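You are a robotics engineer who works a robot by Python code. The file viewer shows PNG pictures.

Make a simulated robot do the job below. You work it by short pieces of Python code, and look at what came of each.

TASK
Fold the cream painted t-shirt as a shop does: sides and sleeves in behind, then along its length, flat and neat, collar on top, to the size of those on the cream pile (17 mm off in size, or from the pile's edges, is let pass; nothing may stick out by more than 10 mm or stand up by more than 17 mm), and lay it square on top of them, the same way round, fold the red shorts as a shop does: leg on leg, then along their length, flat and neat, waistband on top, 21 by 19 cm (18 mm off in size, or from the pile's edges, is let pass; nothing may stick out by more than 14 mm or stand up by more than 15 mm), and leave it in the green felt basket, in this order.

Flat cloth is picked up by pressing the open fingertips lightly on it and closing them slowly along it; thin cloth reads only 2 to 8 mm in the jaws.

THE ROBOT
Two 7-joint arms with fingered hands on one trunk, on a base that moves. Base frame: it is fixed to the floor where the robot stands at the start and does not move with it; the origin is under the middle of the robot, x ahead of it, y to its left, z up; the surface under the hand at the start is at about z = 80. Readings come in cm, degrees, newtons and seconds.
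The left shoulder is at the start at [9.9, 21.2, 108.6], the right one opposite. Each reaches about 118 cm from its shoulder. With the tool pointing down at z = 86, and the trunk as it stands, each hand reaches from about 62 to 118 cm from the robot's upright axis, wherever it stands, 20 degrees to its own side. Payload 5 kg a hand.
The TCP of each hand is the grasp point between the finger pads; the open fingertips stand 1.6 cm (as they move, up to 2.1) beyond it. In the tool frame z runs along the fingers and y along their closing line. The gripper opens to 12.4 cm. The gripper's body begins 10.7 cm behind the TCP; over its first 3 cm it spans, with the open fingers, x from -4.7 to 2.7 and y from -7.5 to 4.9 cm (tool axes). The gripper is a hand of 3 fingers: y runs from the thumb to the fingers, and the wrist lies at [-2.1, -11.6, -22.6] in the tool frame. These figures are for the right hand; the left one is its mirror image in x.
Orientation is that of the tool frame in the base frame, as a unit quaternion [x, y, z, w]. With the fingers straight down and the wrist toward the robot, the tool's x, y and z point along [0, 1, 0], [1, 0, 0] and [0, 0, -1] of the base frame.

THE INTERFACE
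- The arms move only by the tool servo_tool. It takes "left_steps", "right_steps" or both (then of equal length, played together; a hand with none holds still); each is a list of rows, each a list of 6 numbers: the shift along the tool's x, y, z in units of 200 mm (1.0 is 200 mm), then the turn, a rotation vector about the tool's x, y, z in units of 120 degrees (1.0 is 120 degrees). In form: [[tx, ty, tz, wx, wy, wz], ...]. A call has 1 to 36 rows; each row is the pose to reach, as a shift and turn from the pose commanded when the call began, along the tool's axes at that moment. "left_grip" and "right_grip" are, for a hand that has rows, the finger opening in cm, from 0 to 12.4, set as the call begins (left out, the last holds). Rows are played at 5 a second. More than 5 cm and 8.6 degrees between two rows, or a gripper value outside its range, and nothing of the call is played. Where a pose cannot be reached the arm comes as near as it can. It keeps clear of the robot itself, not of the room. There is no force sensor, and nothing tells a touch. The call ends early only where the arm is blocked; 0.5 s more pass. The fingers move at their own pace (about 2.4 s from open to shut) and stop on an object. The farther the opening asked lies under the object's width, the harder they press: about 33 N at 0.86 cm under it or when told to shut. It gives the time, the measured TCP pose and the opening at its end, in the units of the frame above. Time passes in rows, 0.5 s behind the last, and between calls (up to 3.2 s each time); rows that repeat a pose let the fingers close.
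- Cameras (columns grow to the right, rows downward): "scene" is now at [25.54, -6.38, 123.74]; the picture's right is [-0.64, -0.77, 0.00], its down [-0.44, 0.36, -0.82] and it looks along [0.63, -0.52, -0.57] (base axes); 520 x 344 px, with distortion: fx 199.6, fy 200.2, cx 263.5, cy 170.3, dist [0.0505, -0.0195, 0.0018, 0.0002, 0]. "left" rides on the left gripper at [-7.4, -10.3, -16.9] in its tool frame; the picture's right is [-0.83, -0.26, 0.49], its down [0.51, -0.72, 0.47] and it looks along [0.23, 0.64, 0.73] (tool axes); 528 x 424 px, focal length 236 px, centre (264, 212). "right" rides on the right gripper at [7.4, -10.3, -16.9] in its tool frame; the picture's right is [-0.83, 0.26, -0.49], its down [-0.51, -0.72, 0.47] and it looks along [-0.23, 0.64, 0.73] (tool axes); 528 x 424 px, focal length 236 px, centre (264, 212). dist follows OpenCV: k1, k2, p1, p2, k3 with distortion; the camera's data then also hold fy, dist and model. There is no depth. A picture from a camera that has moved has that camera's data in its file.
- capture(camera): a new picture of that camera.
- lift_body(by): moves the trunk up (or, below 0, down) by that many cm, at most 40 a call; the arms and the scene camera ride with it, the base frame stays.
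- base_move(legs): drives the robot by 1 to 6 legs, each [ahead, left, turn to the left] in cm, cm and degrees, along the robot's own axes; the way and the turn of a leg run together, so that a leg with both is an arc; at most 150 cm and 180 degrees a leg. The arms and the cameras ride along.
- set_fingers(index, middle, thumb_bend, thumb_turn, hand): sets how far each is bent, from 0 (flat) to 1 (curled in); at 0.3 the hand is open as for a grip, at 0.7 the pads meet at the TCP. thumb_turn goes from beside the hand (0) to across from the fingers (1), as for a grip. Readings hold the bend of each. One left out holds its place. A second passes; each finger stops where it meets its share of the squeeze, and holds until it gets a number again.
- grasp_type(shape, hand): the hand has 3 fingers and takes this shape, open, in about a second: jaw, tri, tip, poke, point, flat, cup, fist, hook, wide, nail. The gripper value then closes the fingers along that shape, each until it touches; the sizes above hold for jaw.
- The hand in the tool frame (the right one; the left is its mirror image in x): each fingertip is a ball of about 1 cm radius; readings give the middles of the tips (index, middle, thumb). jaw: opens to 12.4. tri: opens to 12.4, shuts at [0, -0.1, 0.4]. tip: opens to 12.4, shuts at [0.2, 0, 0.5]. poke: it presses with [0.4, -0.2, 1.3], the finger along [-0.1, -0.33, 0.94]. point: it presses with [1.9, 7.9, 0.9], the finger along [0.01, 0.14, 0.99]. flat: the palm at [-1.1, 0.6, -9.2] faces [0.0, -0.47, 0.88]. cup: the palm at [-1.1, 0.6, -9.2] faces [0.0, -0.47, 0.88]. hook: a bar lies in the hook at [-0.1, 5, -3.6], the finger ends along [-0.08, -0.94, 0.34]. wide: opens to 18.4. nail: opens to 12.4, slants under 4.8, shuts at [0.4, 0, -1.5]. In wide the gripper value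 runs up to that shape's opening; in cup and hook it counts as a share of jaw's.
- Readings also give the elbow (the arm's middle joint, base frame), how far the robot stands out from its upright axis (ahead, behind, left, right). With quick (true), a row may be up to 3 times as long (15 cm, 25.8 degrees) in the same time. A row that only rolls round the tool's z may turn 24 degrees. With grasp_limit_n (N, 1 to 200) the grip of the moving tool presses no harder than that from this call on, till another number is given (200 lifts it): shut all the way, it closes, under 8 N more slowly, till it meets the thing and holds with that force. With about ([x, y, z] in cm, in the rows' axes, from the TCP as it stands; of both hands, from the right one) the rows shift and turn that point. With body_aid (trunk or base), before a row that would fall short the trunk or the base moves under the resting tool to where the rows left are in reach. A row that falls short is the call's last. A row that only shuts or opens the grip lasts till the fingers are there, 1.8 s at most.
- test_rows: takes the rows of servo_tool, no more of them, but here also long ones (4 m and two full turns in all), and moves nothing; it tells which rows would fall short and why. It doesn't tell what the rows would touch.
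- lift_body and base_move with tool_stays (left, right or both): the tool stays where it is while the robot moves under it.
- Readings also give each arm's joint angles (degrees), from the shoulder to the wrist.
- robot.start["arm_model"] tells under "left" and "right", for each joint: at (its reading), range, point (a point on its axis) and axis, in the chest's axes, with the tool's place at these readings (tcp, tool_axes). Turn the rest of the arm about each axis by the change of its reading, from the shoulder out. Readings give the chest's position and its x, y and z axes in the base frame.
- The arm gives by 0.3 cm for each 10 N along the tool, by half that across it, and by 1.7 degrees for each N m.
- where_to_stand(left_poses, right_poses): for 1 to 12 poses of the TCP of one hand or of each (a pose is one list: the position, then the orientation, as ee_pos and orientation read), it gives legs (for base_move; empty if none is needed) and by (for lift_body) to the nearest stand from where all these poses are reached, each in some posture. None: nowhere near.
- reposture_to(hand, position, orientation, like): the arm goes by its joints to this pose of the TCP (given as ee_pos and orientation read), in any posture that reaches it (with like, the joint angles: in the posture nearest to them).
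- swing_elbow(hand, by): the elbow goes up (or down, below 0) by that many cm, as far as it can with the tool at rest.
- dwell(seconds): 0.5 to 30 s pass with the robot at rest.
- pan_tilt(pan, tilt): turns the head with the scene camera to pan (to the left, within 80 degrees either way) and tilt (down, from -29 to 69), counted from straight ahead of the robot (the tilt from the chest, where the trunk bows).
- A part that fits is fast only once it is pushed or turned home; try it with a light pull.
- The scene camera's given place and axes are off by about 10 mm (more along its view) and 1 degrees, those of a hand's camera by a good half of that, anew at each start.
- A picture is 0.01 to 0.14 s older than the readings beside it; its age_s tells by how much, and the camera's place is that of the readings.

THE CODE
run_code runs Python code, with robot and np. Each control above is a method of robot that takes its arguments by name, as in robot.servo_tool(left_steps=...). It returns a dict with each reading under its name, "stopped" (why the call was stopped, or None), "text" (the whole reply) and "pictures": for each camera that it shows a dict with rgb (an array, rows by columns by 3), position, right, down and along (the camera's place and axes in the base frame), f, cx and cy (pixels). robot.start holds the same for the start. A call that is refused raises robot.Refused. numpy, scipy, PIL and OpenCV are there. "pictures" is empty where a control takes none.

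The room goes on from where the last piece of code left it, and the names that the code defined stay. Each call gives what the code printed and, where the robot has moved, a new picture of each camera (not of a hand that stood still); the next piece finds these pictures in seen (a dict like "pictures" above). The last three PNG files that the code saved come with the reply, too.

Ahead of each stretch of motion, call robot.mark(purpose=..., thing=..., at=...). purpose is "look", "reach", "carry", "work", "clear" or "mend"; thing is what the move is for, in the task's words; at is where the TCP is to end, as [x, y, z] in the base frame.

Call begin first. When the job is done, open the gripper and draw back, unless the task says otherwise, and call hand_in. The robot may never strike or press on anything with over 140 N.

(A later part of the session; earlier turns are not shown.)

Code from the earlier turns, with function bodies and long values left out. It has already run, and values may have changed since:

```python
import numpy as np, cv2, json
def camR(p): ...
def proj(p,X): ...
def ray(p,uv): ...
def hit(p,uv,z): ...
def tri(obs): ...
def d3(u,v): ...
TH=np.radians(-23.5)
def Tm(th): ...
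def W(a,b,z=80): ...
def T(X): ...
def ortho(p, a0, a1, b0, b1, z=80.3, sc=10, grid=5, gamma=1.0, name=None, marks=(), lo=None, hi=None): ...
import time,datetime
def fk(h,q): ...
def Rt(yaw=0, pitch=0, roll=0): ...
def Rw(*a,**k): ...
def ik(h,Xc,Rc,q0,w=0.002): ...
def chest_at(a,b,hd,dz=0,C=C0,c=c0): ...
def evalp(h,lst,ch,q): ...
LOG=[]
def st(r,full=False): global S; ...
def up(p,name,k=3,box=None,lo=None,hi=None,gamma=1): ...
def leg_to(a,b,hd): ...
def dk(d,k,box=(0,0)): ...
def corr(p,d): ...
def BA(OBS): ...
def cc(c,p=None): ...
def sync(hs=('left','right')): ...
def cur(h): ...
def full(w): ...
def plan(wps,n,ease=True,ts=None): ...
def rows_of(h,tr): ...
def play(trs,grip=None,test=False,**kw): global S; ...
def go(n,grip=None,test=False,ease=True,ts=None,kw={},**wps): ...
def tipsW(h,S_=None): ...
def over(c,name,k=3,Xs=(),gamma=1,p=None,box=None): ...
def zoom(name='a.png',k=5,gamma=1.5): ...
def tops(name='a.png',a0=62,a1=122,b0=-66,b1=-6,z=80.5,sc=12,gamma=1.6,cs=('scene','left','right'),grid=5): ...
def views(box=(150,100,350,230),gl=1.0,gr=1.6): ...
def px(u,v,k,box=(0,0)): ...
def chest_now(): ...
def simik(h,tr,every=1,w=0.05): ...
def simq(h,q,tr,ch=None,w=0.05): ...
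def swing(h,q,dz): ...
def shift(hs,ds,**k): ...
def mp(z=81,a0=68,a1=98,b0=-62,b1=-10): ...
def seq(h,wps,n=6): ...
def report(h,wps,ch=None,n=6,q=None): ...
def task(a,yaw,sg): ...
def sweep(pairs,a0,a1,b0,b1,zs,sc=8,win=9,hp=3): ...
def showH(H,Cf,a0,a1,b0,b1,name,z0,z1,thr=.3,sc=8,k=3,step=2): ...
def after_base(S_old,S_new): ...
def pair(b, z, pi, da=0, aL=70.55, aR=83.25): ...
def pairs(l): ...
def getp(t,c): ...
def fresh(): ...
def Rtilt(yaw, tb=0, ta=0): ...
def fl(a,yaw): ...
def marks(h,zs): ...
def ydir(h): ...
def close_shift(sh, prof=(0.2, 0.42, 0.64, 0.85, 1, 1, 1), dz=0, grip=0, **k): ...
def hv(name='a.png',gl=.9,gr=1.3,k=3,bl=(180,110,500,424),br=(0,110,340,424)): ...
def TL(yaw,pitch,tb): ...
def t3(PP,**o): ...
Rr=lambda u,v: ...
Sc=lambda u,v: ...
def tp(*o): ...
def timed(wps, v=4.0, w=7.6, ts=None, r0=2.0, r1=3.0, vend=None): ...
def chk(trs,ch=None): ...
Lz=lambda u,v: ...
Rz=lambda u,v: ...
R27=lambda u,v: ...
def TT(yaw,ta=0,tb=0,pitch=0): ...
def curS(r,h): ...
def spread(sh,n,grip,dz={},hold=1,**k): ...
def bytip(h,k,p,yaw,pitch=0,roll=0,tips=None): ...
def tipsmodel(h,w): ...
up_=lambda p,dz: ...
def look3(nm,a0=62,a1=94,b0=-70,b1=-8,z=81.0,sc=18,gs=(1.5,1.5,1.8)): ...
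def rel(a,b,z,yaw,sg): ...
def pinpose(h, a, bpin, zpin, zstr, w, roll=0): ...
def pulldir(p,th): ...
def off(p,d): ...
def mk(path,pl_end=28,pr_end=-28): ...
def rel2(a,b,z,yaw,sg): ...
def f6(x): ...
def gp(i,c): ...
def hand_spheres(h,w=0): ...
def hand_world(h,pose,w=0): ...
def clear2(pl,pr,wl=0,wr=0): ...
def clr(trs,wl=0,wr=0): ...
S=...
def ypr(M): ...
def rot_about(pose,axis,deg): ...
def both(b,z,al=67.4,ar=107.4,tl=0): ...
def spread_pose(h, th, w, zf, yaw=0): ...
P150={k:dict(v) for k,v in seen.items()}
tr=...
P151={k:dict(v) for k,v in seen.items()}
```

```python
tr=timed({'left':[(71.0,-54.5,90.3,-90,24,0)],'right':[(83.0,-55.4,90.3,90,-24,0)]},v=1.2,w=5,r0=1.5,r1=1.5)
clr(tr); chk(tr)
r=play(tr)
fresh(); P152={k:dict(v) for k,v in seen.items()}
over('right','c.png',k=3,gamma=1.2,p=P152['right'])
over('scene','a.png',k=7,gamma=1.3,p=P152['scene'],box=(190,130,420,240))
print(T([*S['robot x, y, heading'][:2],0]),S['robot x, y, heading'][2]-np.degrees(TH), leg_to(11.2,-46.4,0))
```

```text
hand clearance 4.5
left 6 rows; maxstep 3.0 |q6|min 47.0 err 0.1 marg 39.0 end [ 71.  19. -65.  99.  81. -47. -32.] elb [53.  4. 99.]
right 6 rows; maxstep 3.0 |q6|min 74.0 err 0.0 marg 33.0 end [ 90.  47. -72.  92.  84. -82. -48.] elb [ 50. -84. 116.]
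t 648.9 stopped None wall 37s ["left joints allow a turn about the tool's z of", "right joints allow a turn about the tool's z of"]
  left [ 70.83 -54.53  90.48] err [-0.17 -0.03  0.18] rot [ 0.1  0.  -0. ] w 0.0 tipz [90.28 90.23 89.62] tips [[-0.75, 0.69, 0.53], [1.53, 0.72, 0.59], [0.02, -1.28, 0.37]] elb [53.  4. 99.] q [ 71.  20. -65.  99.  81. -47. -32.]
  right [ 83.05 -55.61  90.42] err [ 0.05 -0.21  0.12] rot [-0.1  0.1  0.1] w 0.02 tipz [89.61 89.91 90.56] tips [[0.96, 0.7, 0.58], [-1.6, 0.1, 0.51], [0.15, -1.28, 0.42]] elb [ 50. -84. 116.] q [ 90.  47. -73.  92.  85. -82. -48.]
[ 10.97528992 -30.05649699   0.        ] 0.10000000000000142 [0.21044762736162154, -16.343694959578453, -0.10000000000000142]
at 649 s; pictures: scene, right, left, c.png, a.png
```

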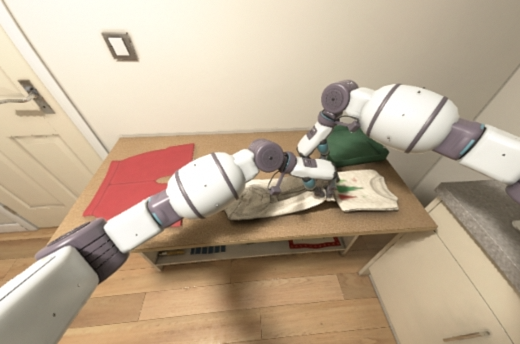

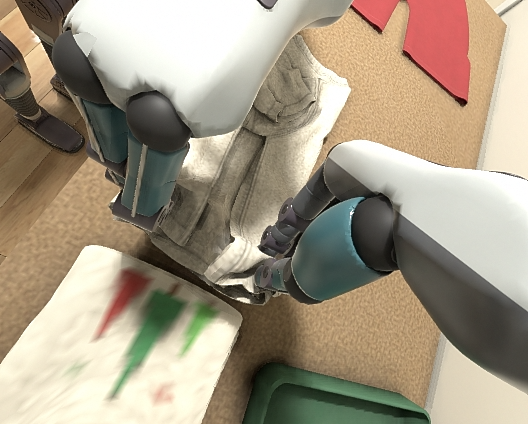

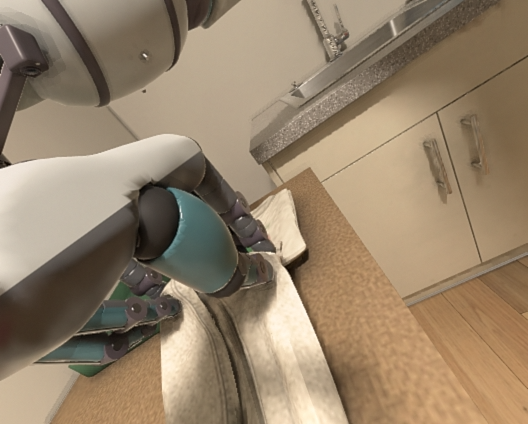

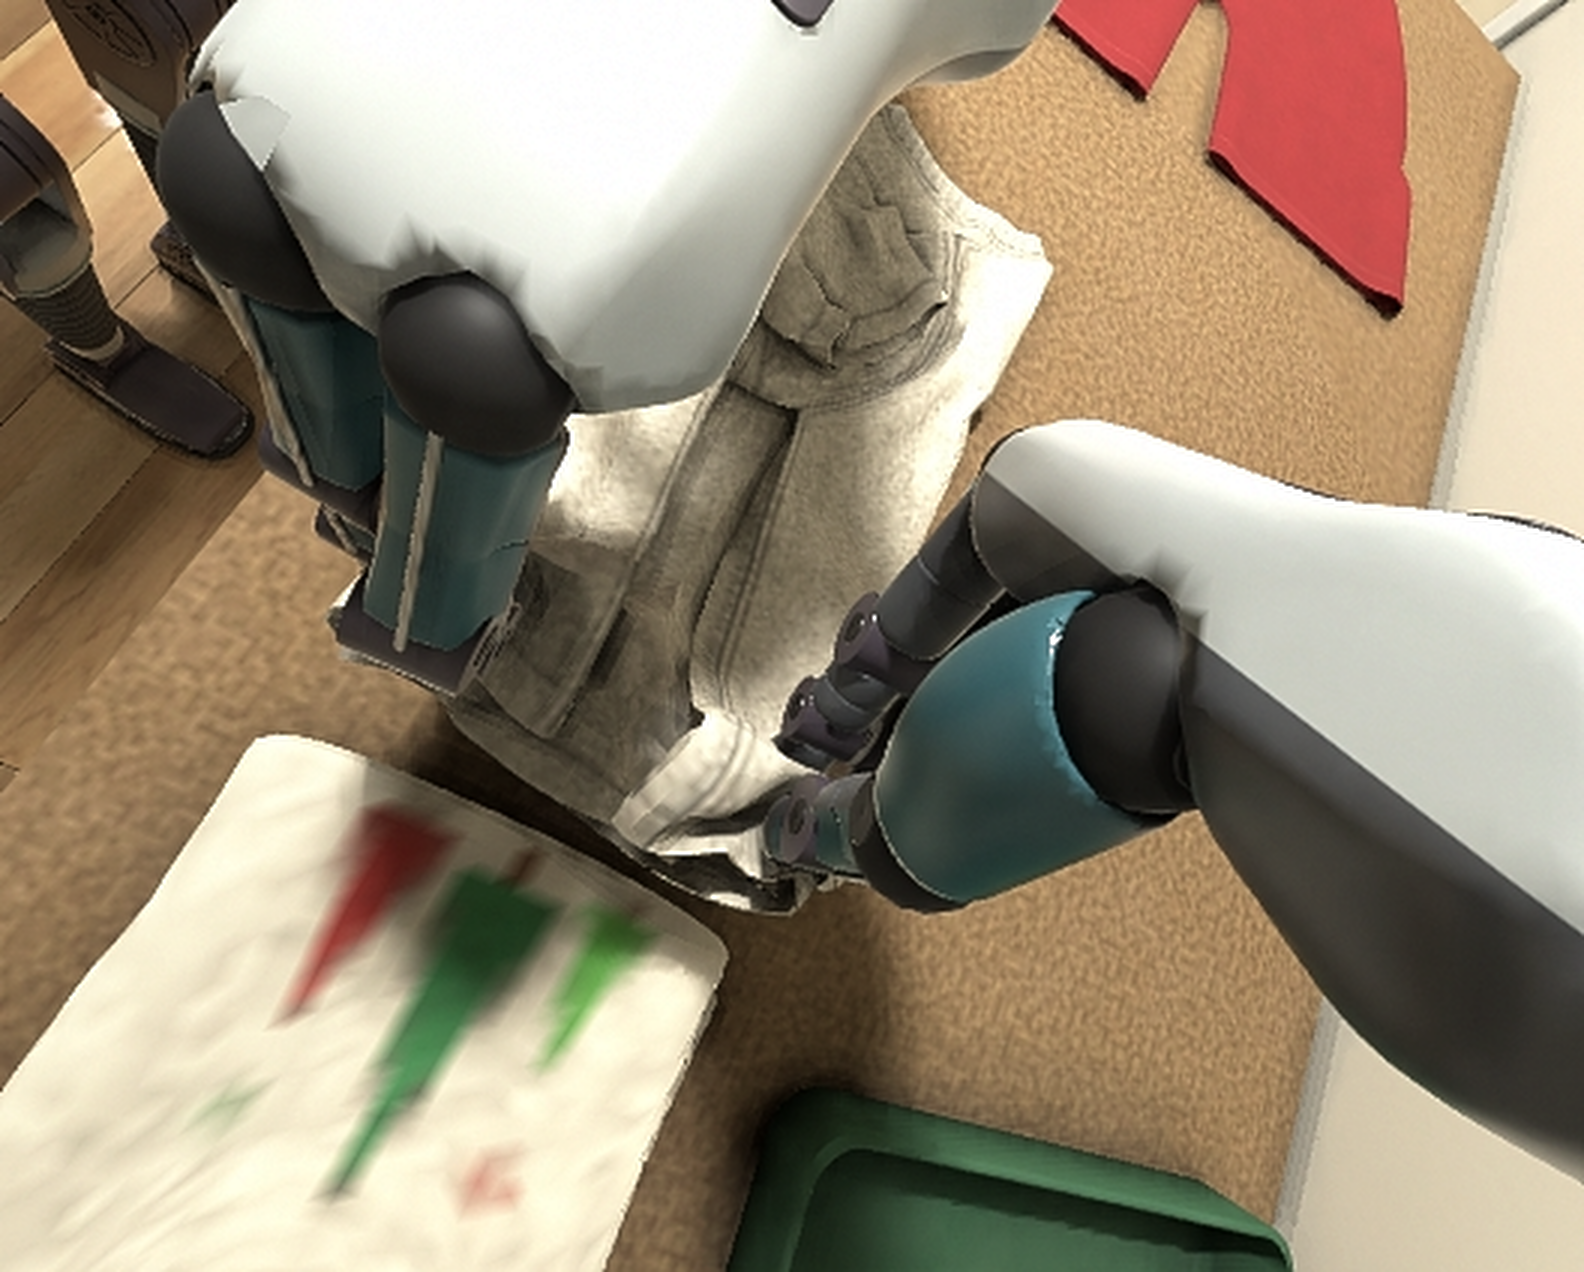

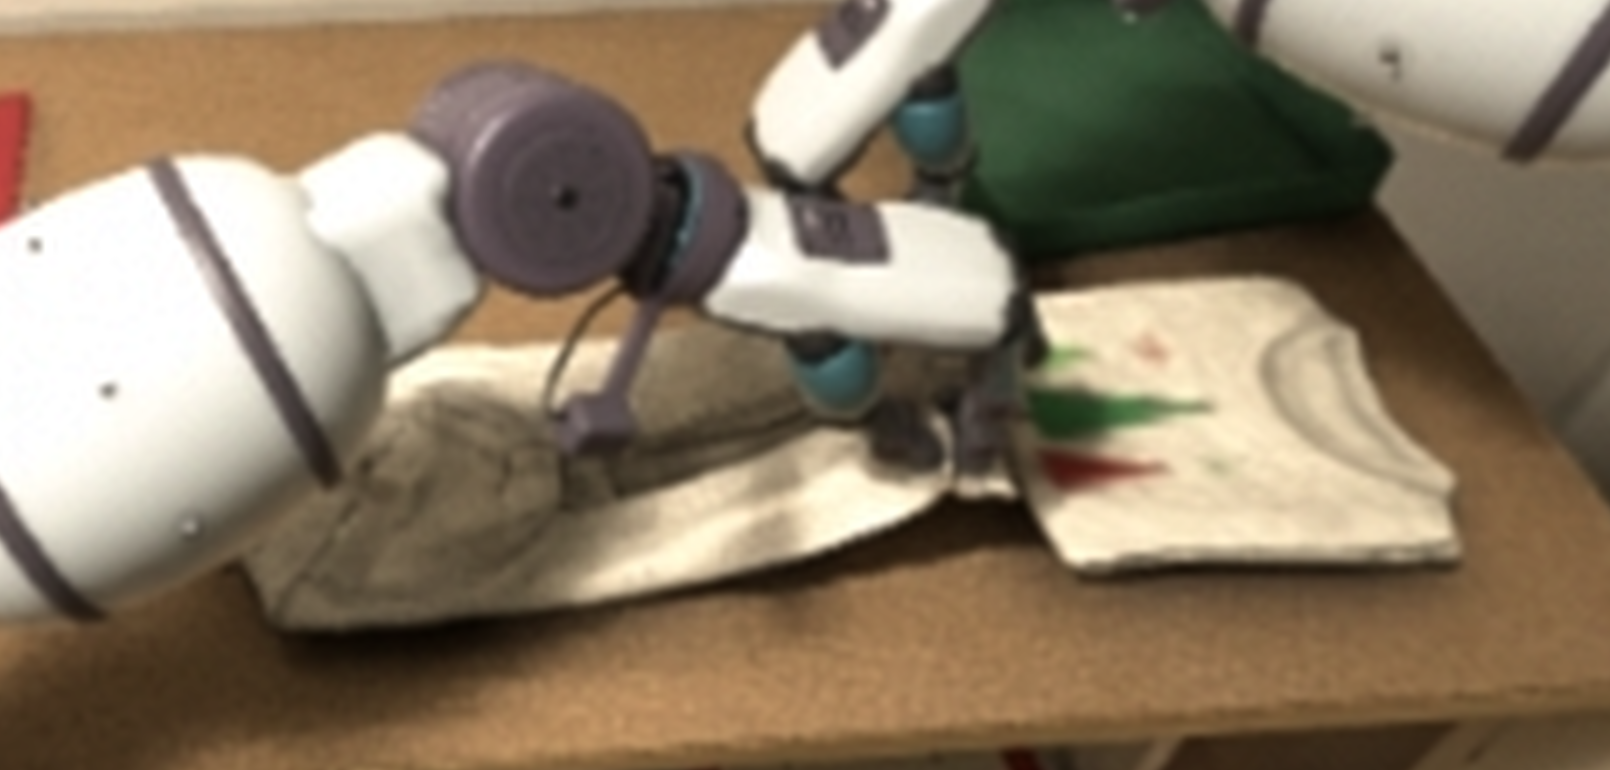

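```python
So=S; t0=time.time(); S=robot.base_move(legs=[leg_to(11.0,-46.4,0)]); after_base(So,S); print(S['stopped'],S['t'],time.time()-t0)
LOG.append({k:v for k,v in S.items() if k!='pictures'})
print(cur('left'),cur('right'))
look3('P153',62,94,-90,-28,z=82,sc=18)
over('right','c.png',k=3,gamma=1.2,p=P153['right'])
over('scene','b.png',k=7,gamma=1.3,p=P153['scene'],box=(160,130,390,240))
```

```text
base [ 11.4 -46.4   0. ] 0.2
None 651.6 53.4400908946991
[ 7.07884130e+01 -7.06640579e+01  9.03600000e+01 -8.99739713e+01
  2.39241516e+01  2.01765110e-02] [ 82.99105271 -71.693662    90.42        89.84204122 -23.85065552
   0.19402599]
at 652 s; pictures: scene, right, left, a.png, c.png, b.png
```

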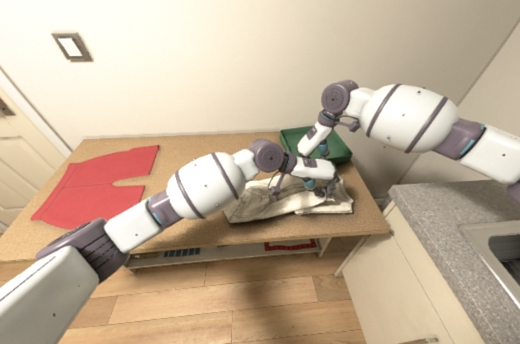

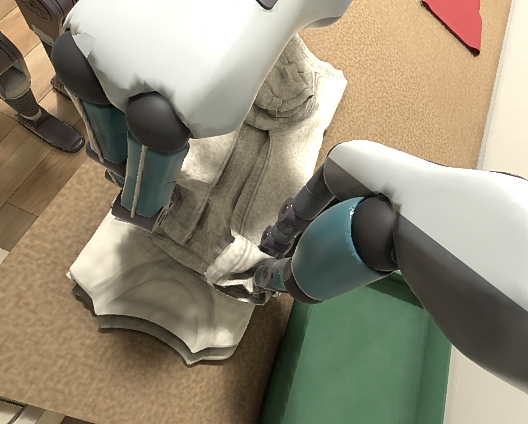

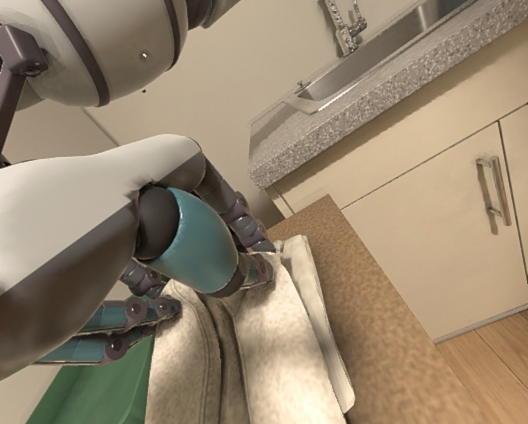

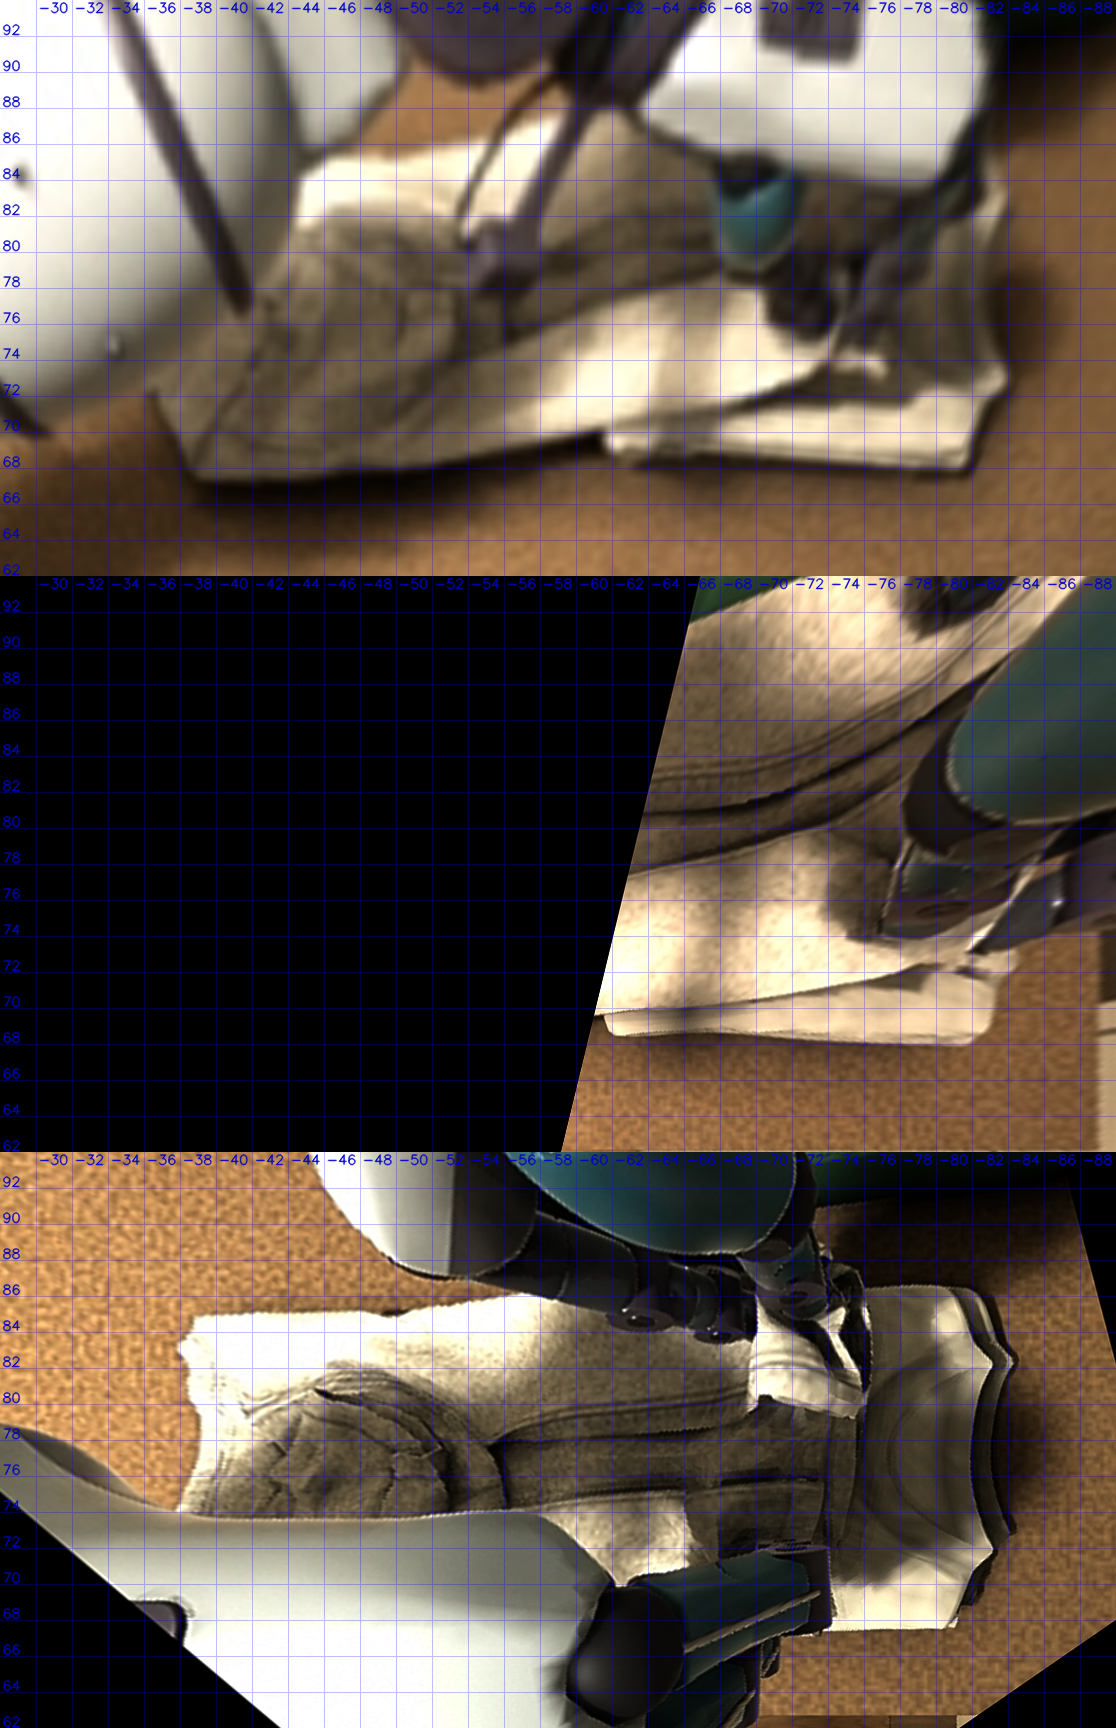

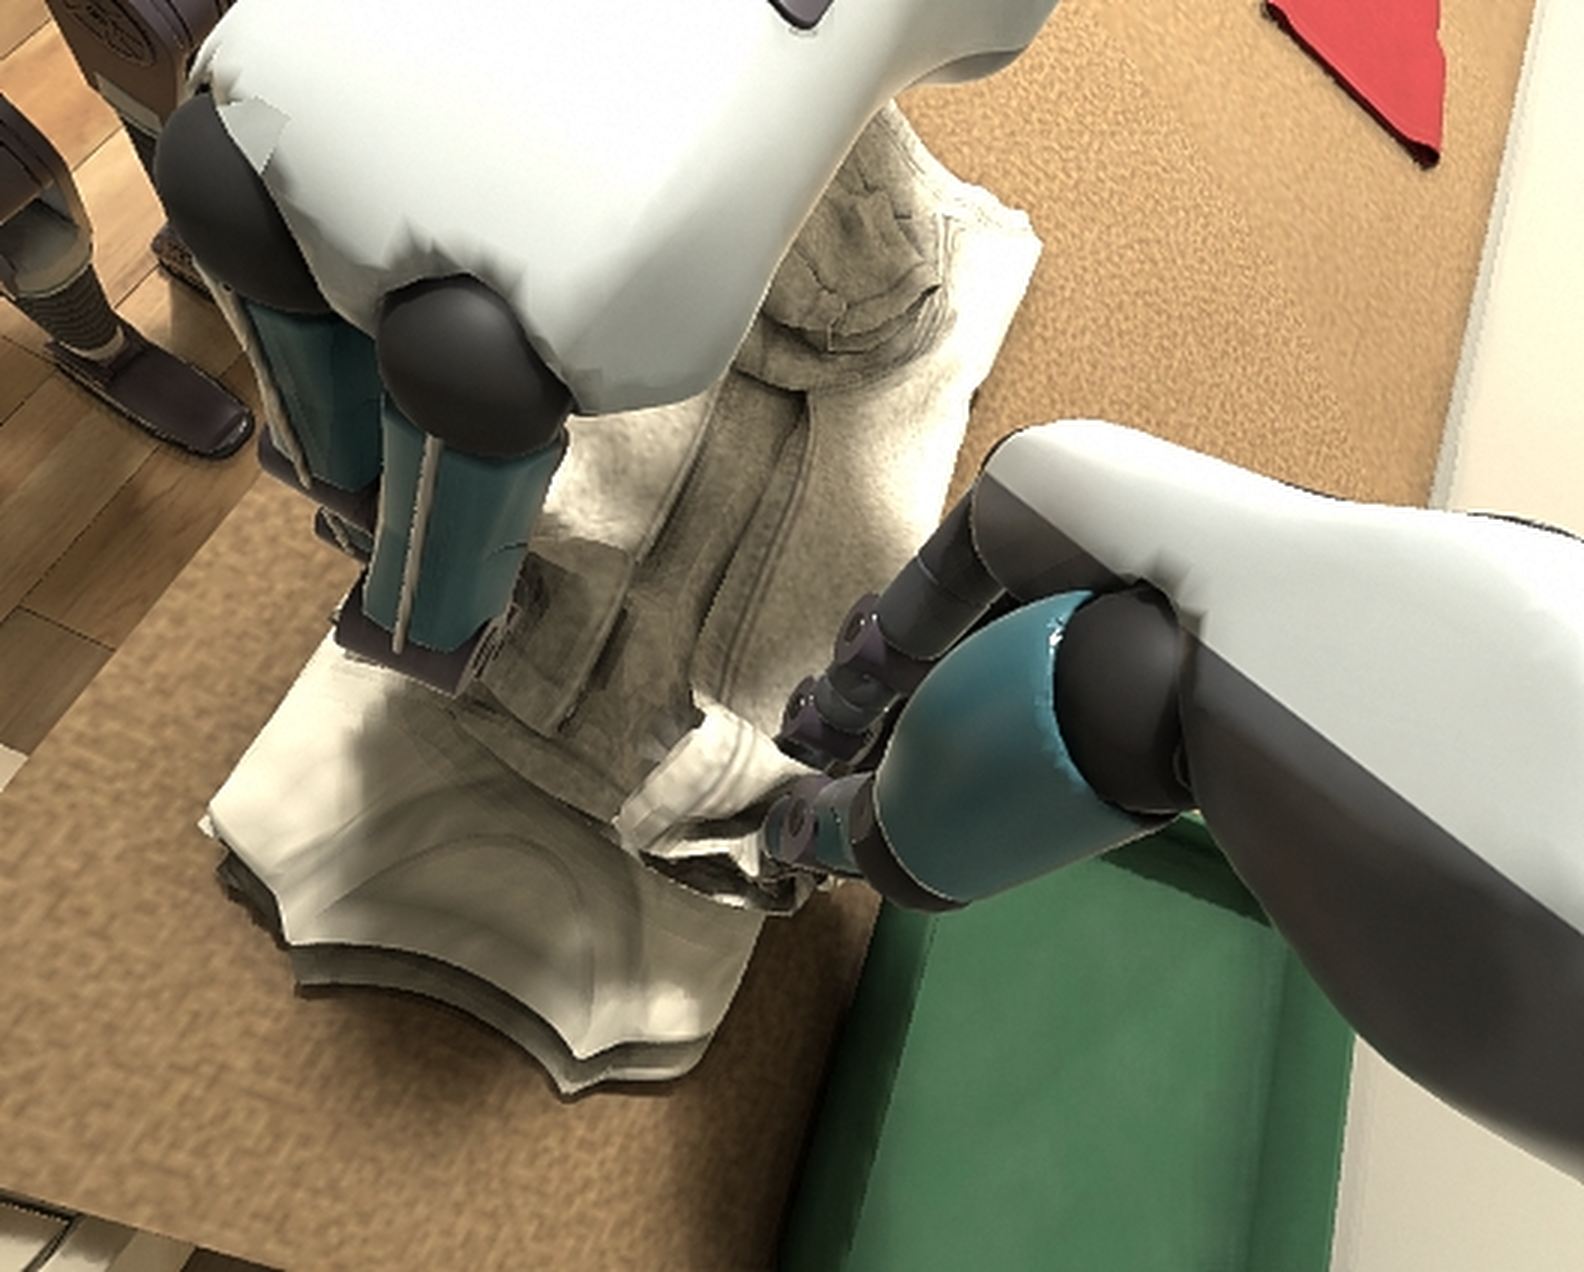

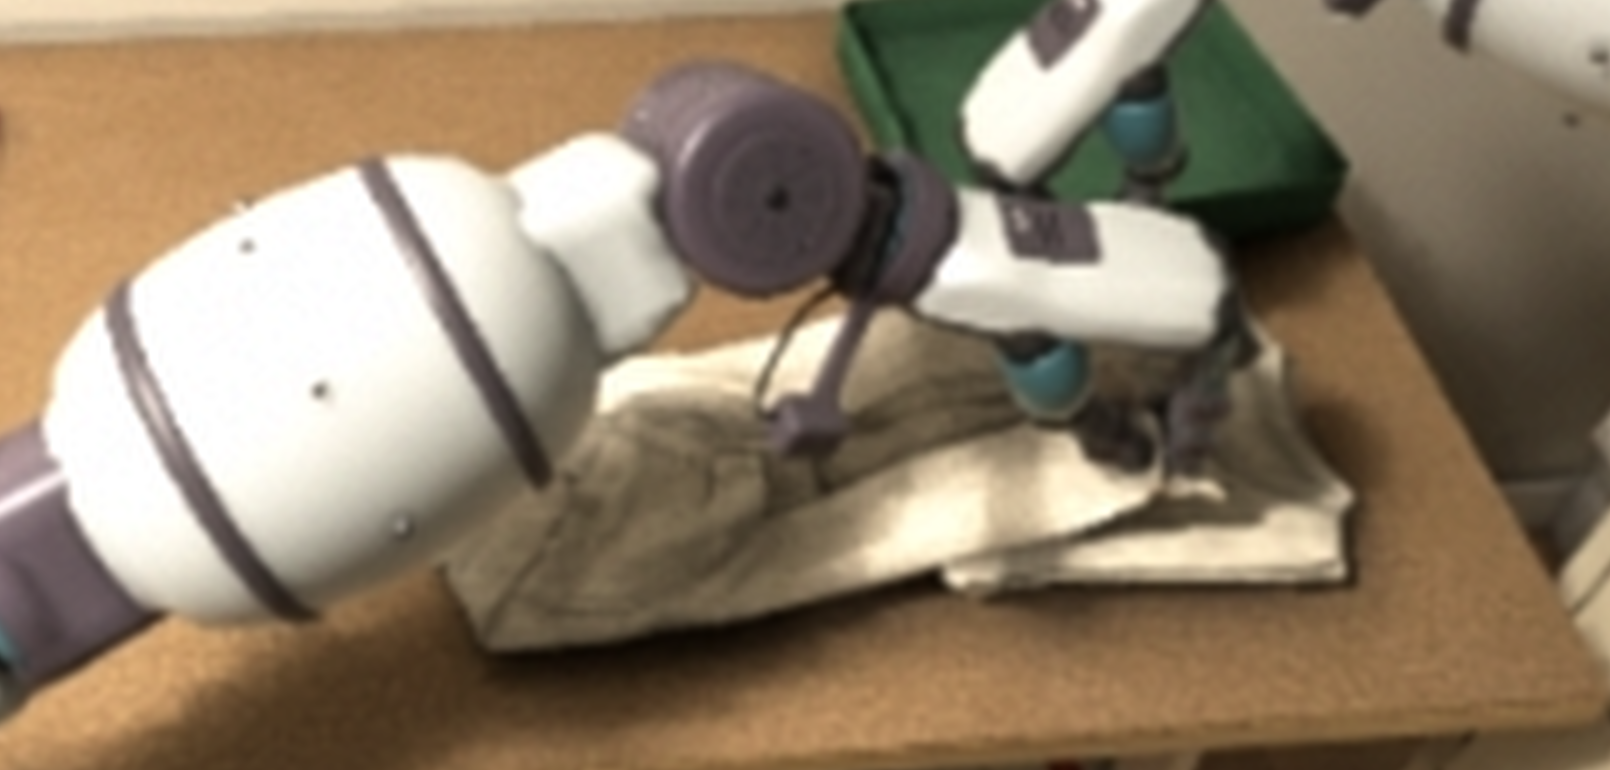

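```python
tr=timed({'left':[(70.9,-72.3,88.0,-90,20,0),(71.0,-73.1,86.1,-90,12,0)],'right':[(83.1,-73.2,88.0,90,-19,0),(83.1,-73.9,86.1,90,-11,0)]},v=.9,w=4,vend=.4)
clr(tr); chk(tr)
r=play(tr)
look3('P154',62,94,-90,-28,z=85,sc=18)
over('right','c.png',k=3,gamma=1.2,p=P154['right'])
over('scene','b.png',k=7,gamma=1.3,p=P154['scene'],box=(160,130,390,240))
```

```text
hand clearance 4.6
left 9 rows; maxstep 2.0 |q6|min 47.0 err 0.0 marg 37.0 end [ 75.  14. -71.  94.  72. -53. -24.] elb [ 56. -17. 101.]
right 9 rows; maxstep 2.0 |q6|min 73.0 err 0.0 marg 33.0 end [ 83.  51. -68.  88.  94. -73. -60.] elb [  47. -103.  114.]
t 653.9 stopped None wall 49s ["left joints allow a turn about the tool's z of", "right joints allow a turn about the tool's z of"]
  left [ 71.07 -73.06  86.45] err [0.07 0.04 0.35] rot [0.2 0.1 0.1] w 0.0 tipz [86.07 86.1  85.83] tips [[-0.75, 0.69, 0.53], [1.47, 0.65, 0.5], [0.02, -1.28, 0.37]] elb [ 56. -17. 101.] q [ 76.  14. -71.  94.  72. -54. -24.]
  right [ 83.12 -73.85  86.25] err [0.02 0.05 0.15] rot [-0.1 -0.1  0.2] w 0.02 tipz [85.55 85.73 86.08] tips [[0.96, 0.7, 0.58], [-1.6, 0.1, 0.51], [0.15, -1.28, 0.42]] elb [  47. -102.  113.] q [ 83.  51. -67.  88.  94. -74. -60.]
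at 654 s; pictures: scene, right, left, a.png, c.png, b.png
```

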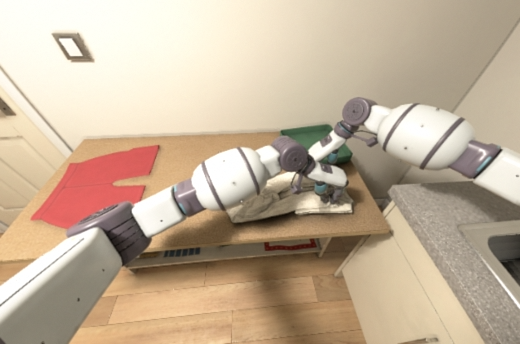

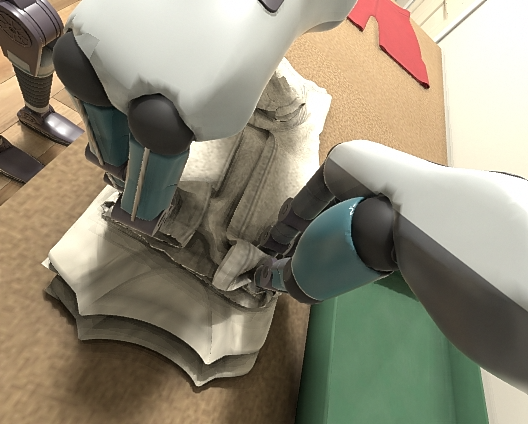

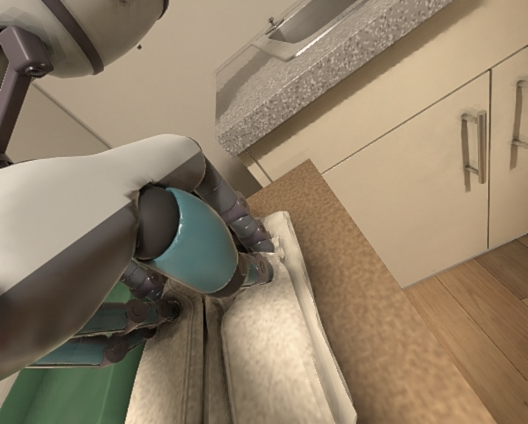

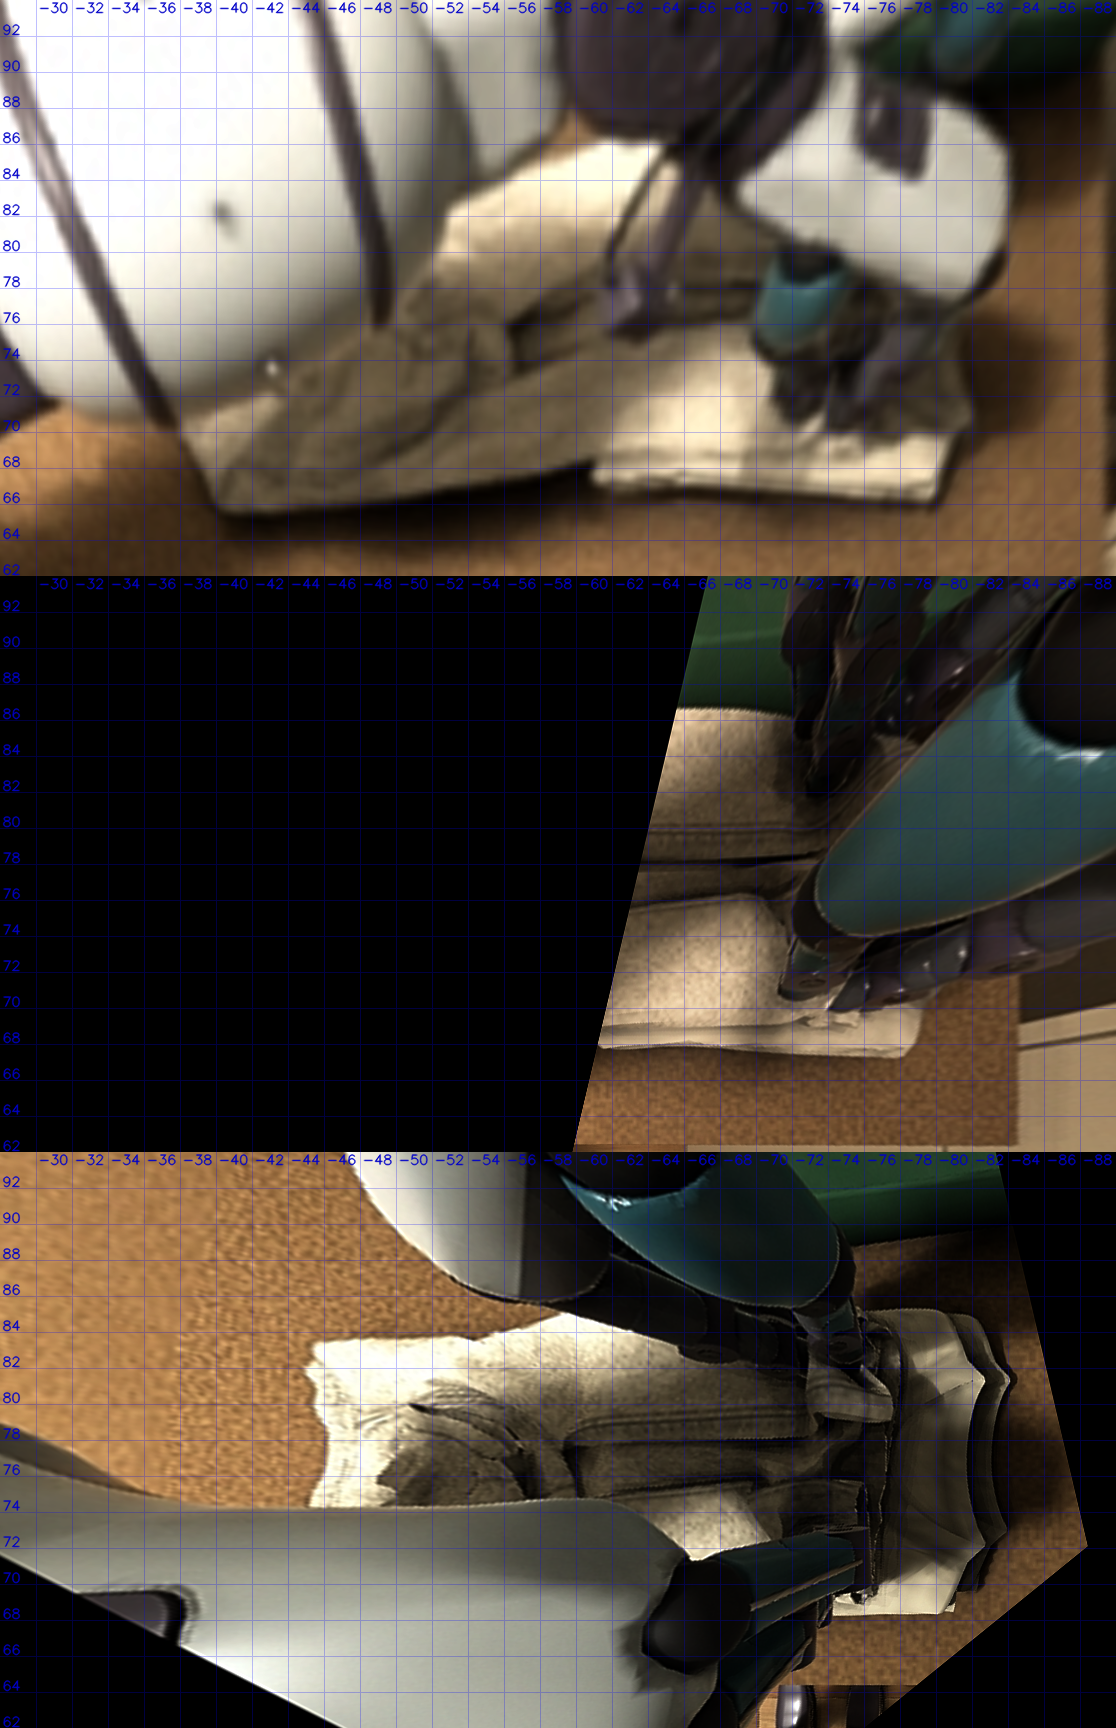

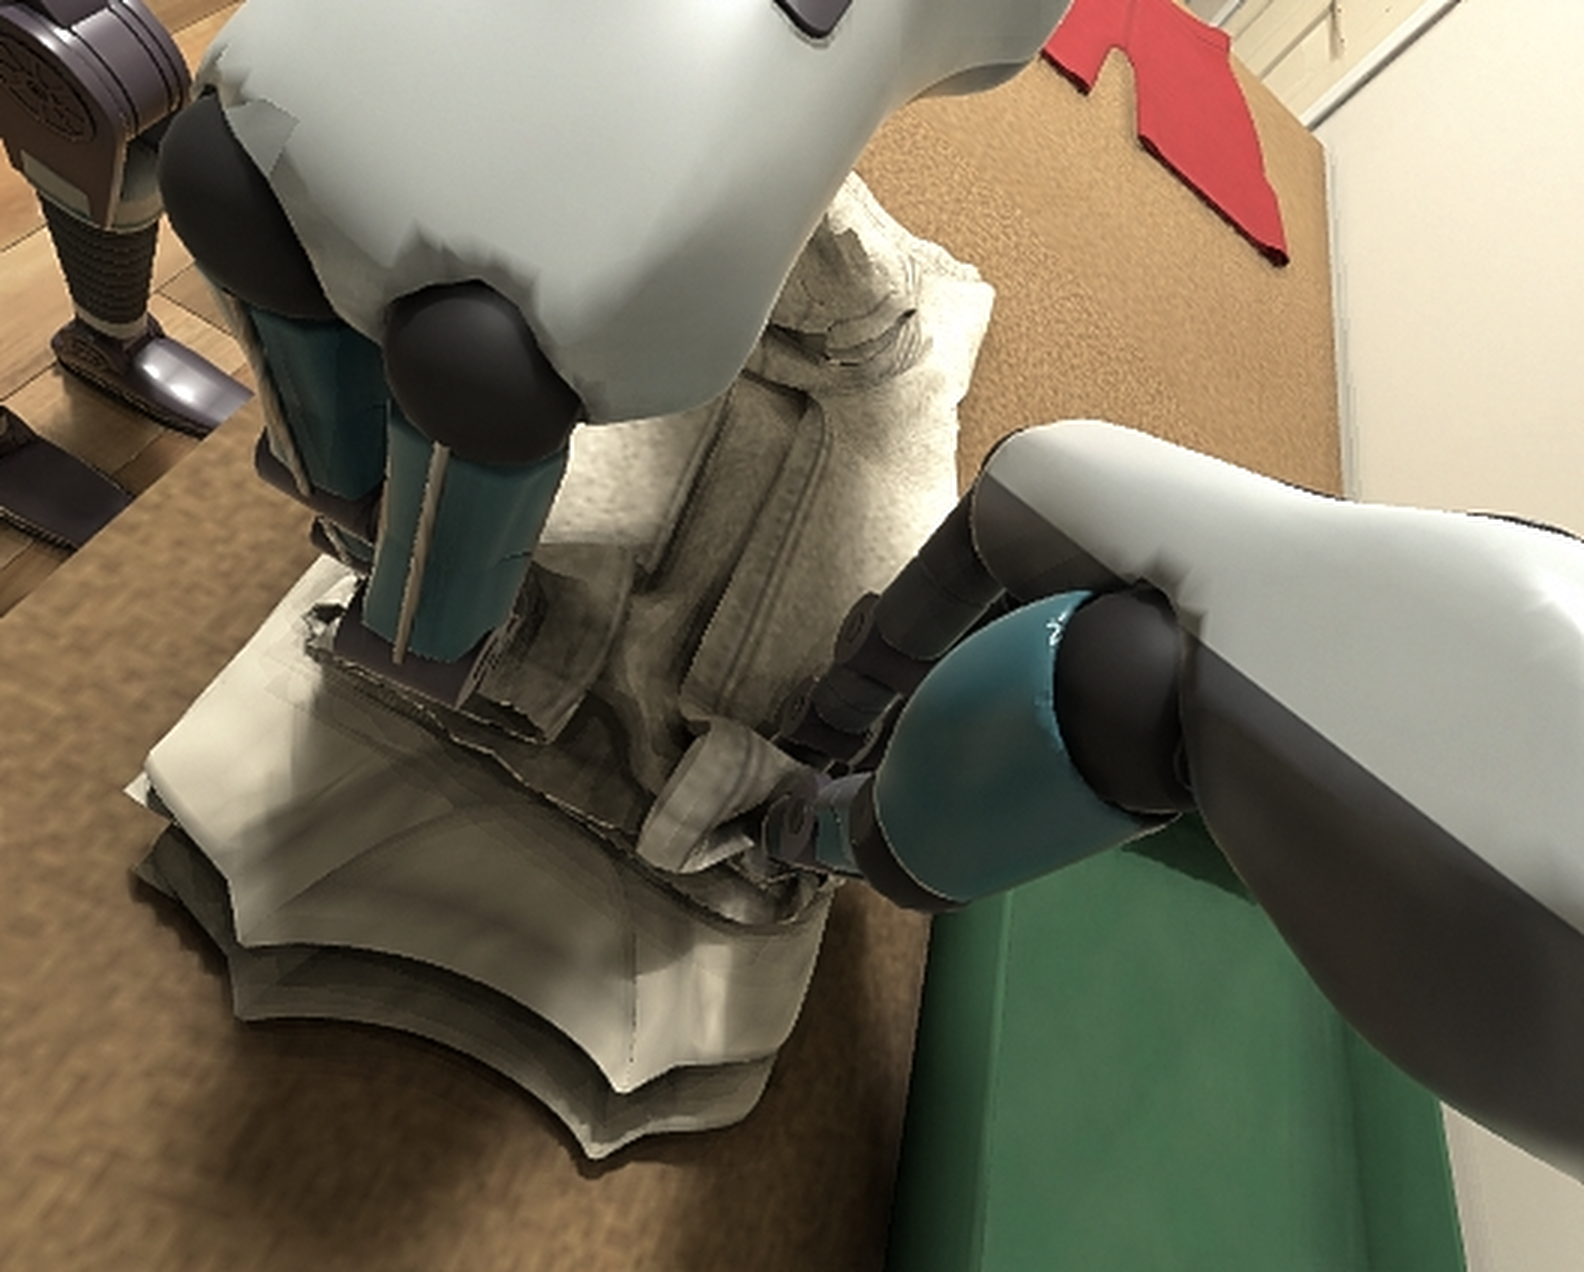

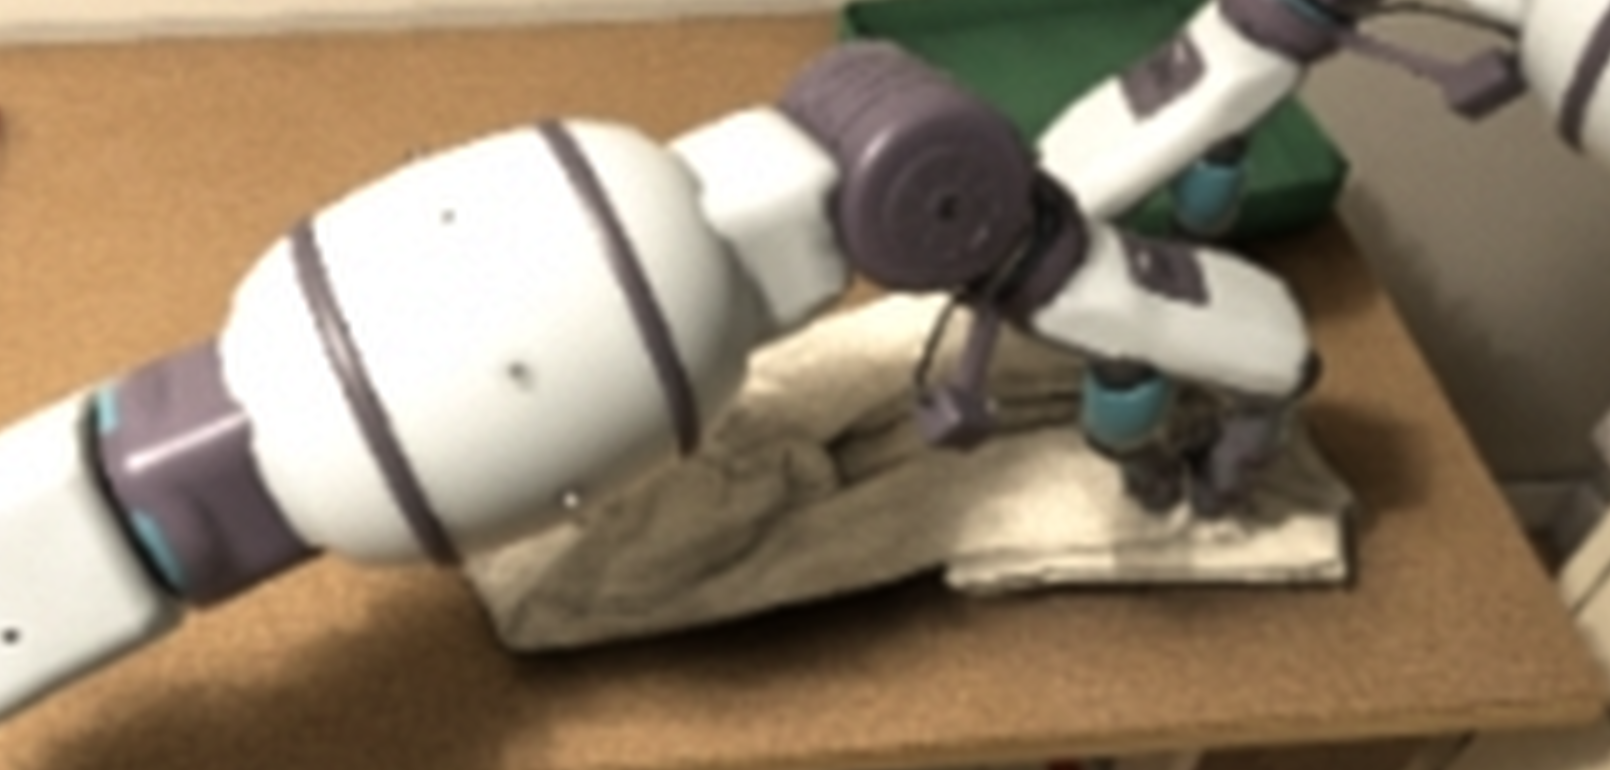

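```python
robot.mark(purpose="clear",thing="cream painted t-shirt",at=[float(x) for x in W(71.0,-75.7,89)])
fs=[.2,.42,.64,.85,1,1]
L0=cur('left'); R0=cur('right'); L1=np.array([71.0,-75.7,85.9,-90,0,0]); R1=np.array([83.1,-76.4,85.9,90,0,0])
tr={'left':[L0+(L1-L0)*f for f in fs],'right':[R0+(R1-R0)*f for f in fs]}
r=play(tr,grip=5.5)
look3('P155',62,94,-90,-50,z=85,sc=22)
over('right','c.png',k=5,gamma=1.1,p=P155['right'],box=(30,110,350,400))
over('left','b.png',k=5,gamma=1.3,p=P155['left'],box=(100,170,380,424))
```

```text
t 655.5 stopped None wall 27s ["left joints allow a turn about the tool's z of", "right joints allow a turn about the tool's z of"]
  left [ 71.09 -75.6   86.02] err [0.09 0.1  0.12] rot [ 0.2 -0.  -0.2] w 6.0 tipz [85.48 85.45 85.66] tips [[-0.8, 3.67, 0.53], [1.52, 3.73, 0.55], [0.01, -4.48, 0.38]] elb [ 59. -22. 104.] q [ 81.   7. -75.  89.  68. -63. -17.]
  right [ 83.11 -76.34  86.04] err [0.01 0.06 0.14] rot [-0.3 -0.3  0.2] w 5.88 tipz [85.56 85.6  85.63] tips [[0.75, 3.93, 0.5], [-1.66, 4.14, 0.47], [0.0, -3.72, 0.39]] elb [  44. -104.  112.] q [ 79.  54. -63.  83. 106. -72. -71.]
at 656 s; pictures: scene, right, left, c.png, b.png
```

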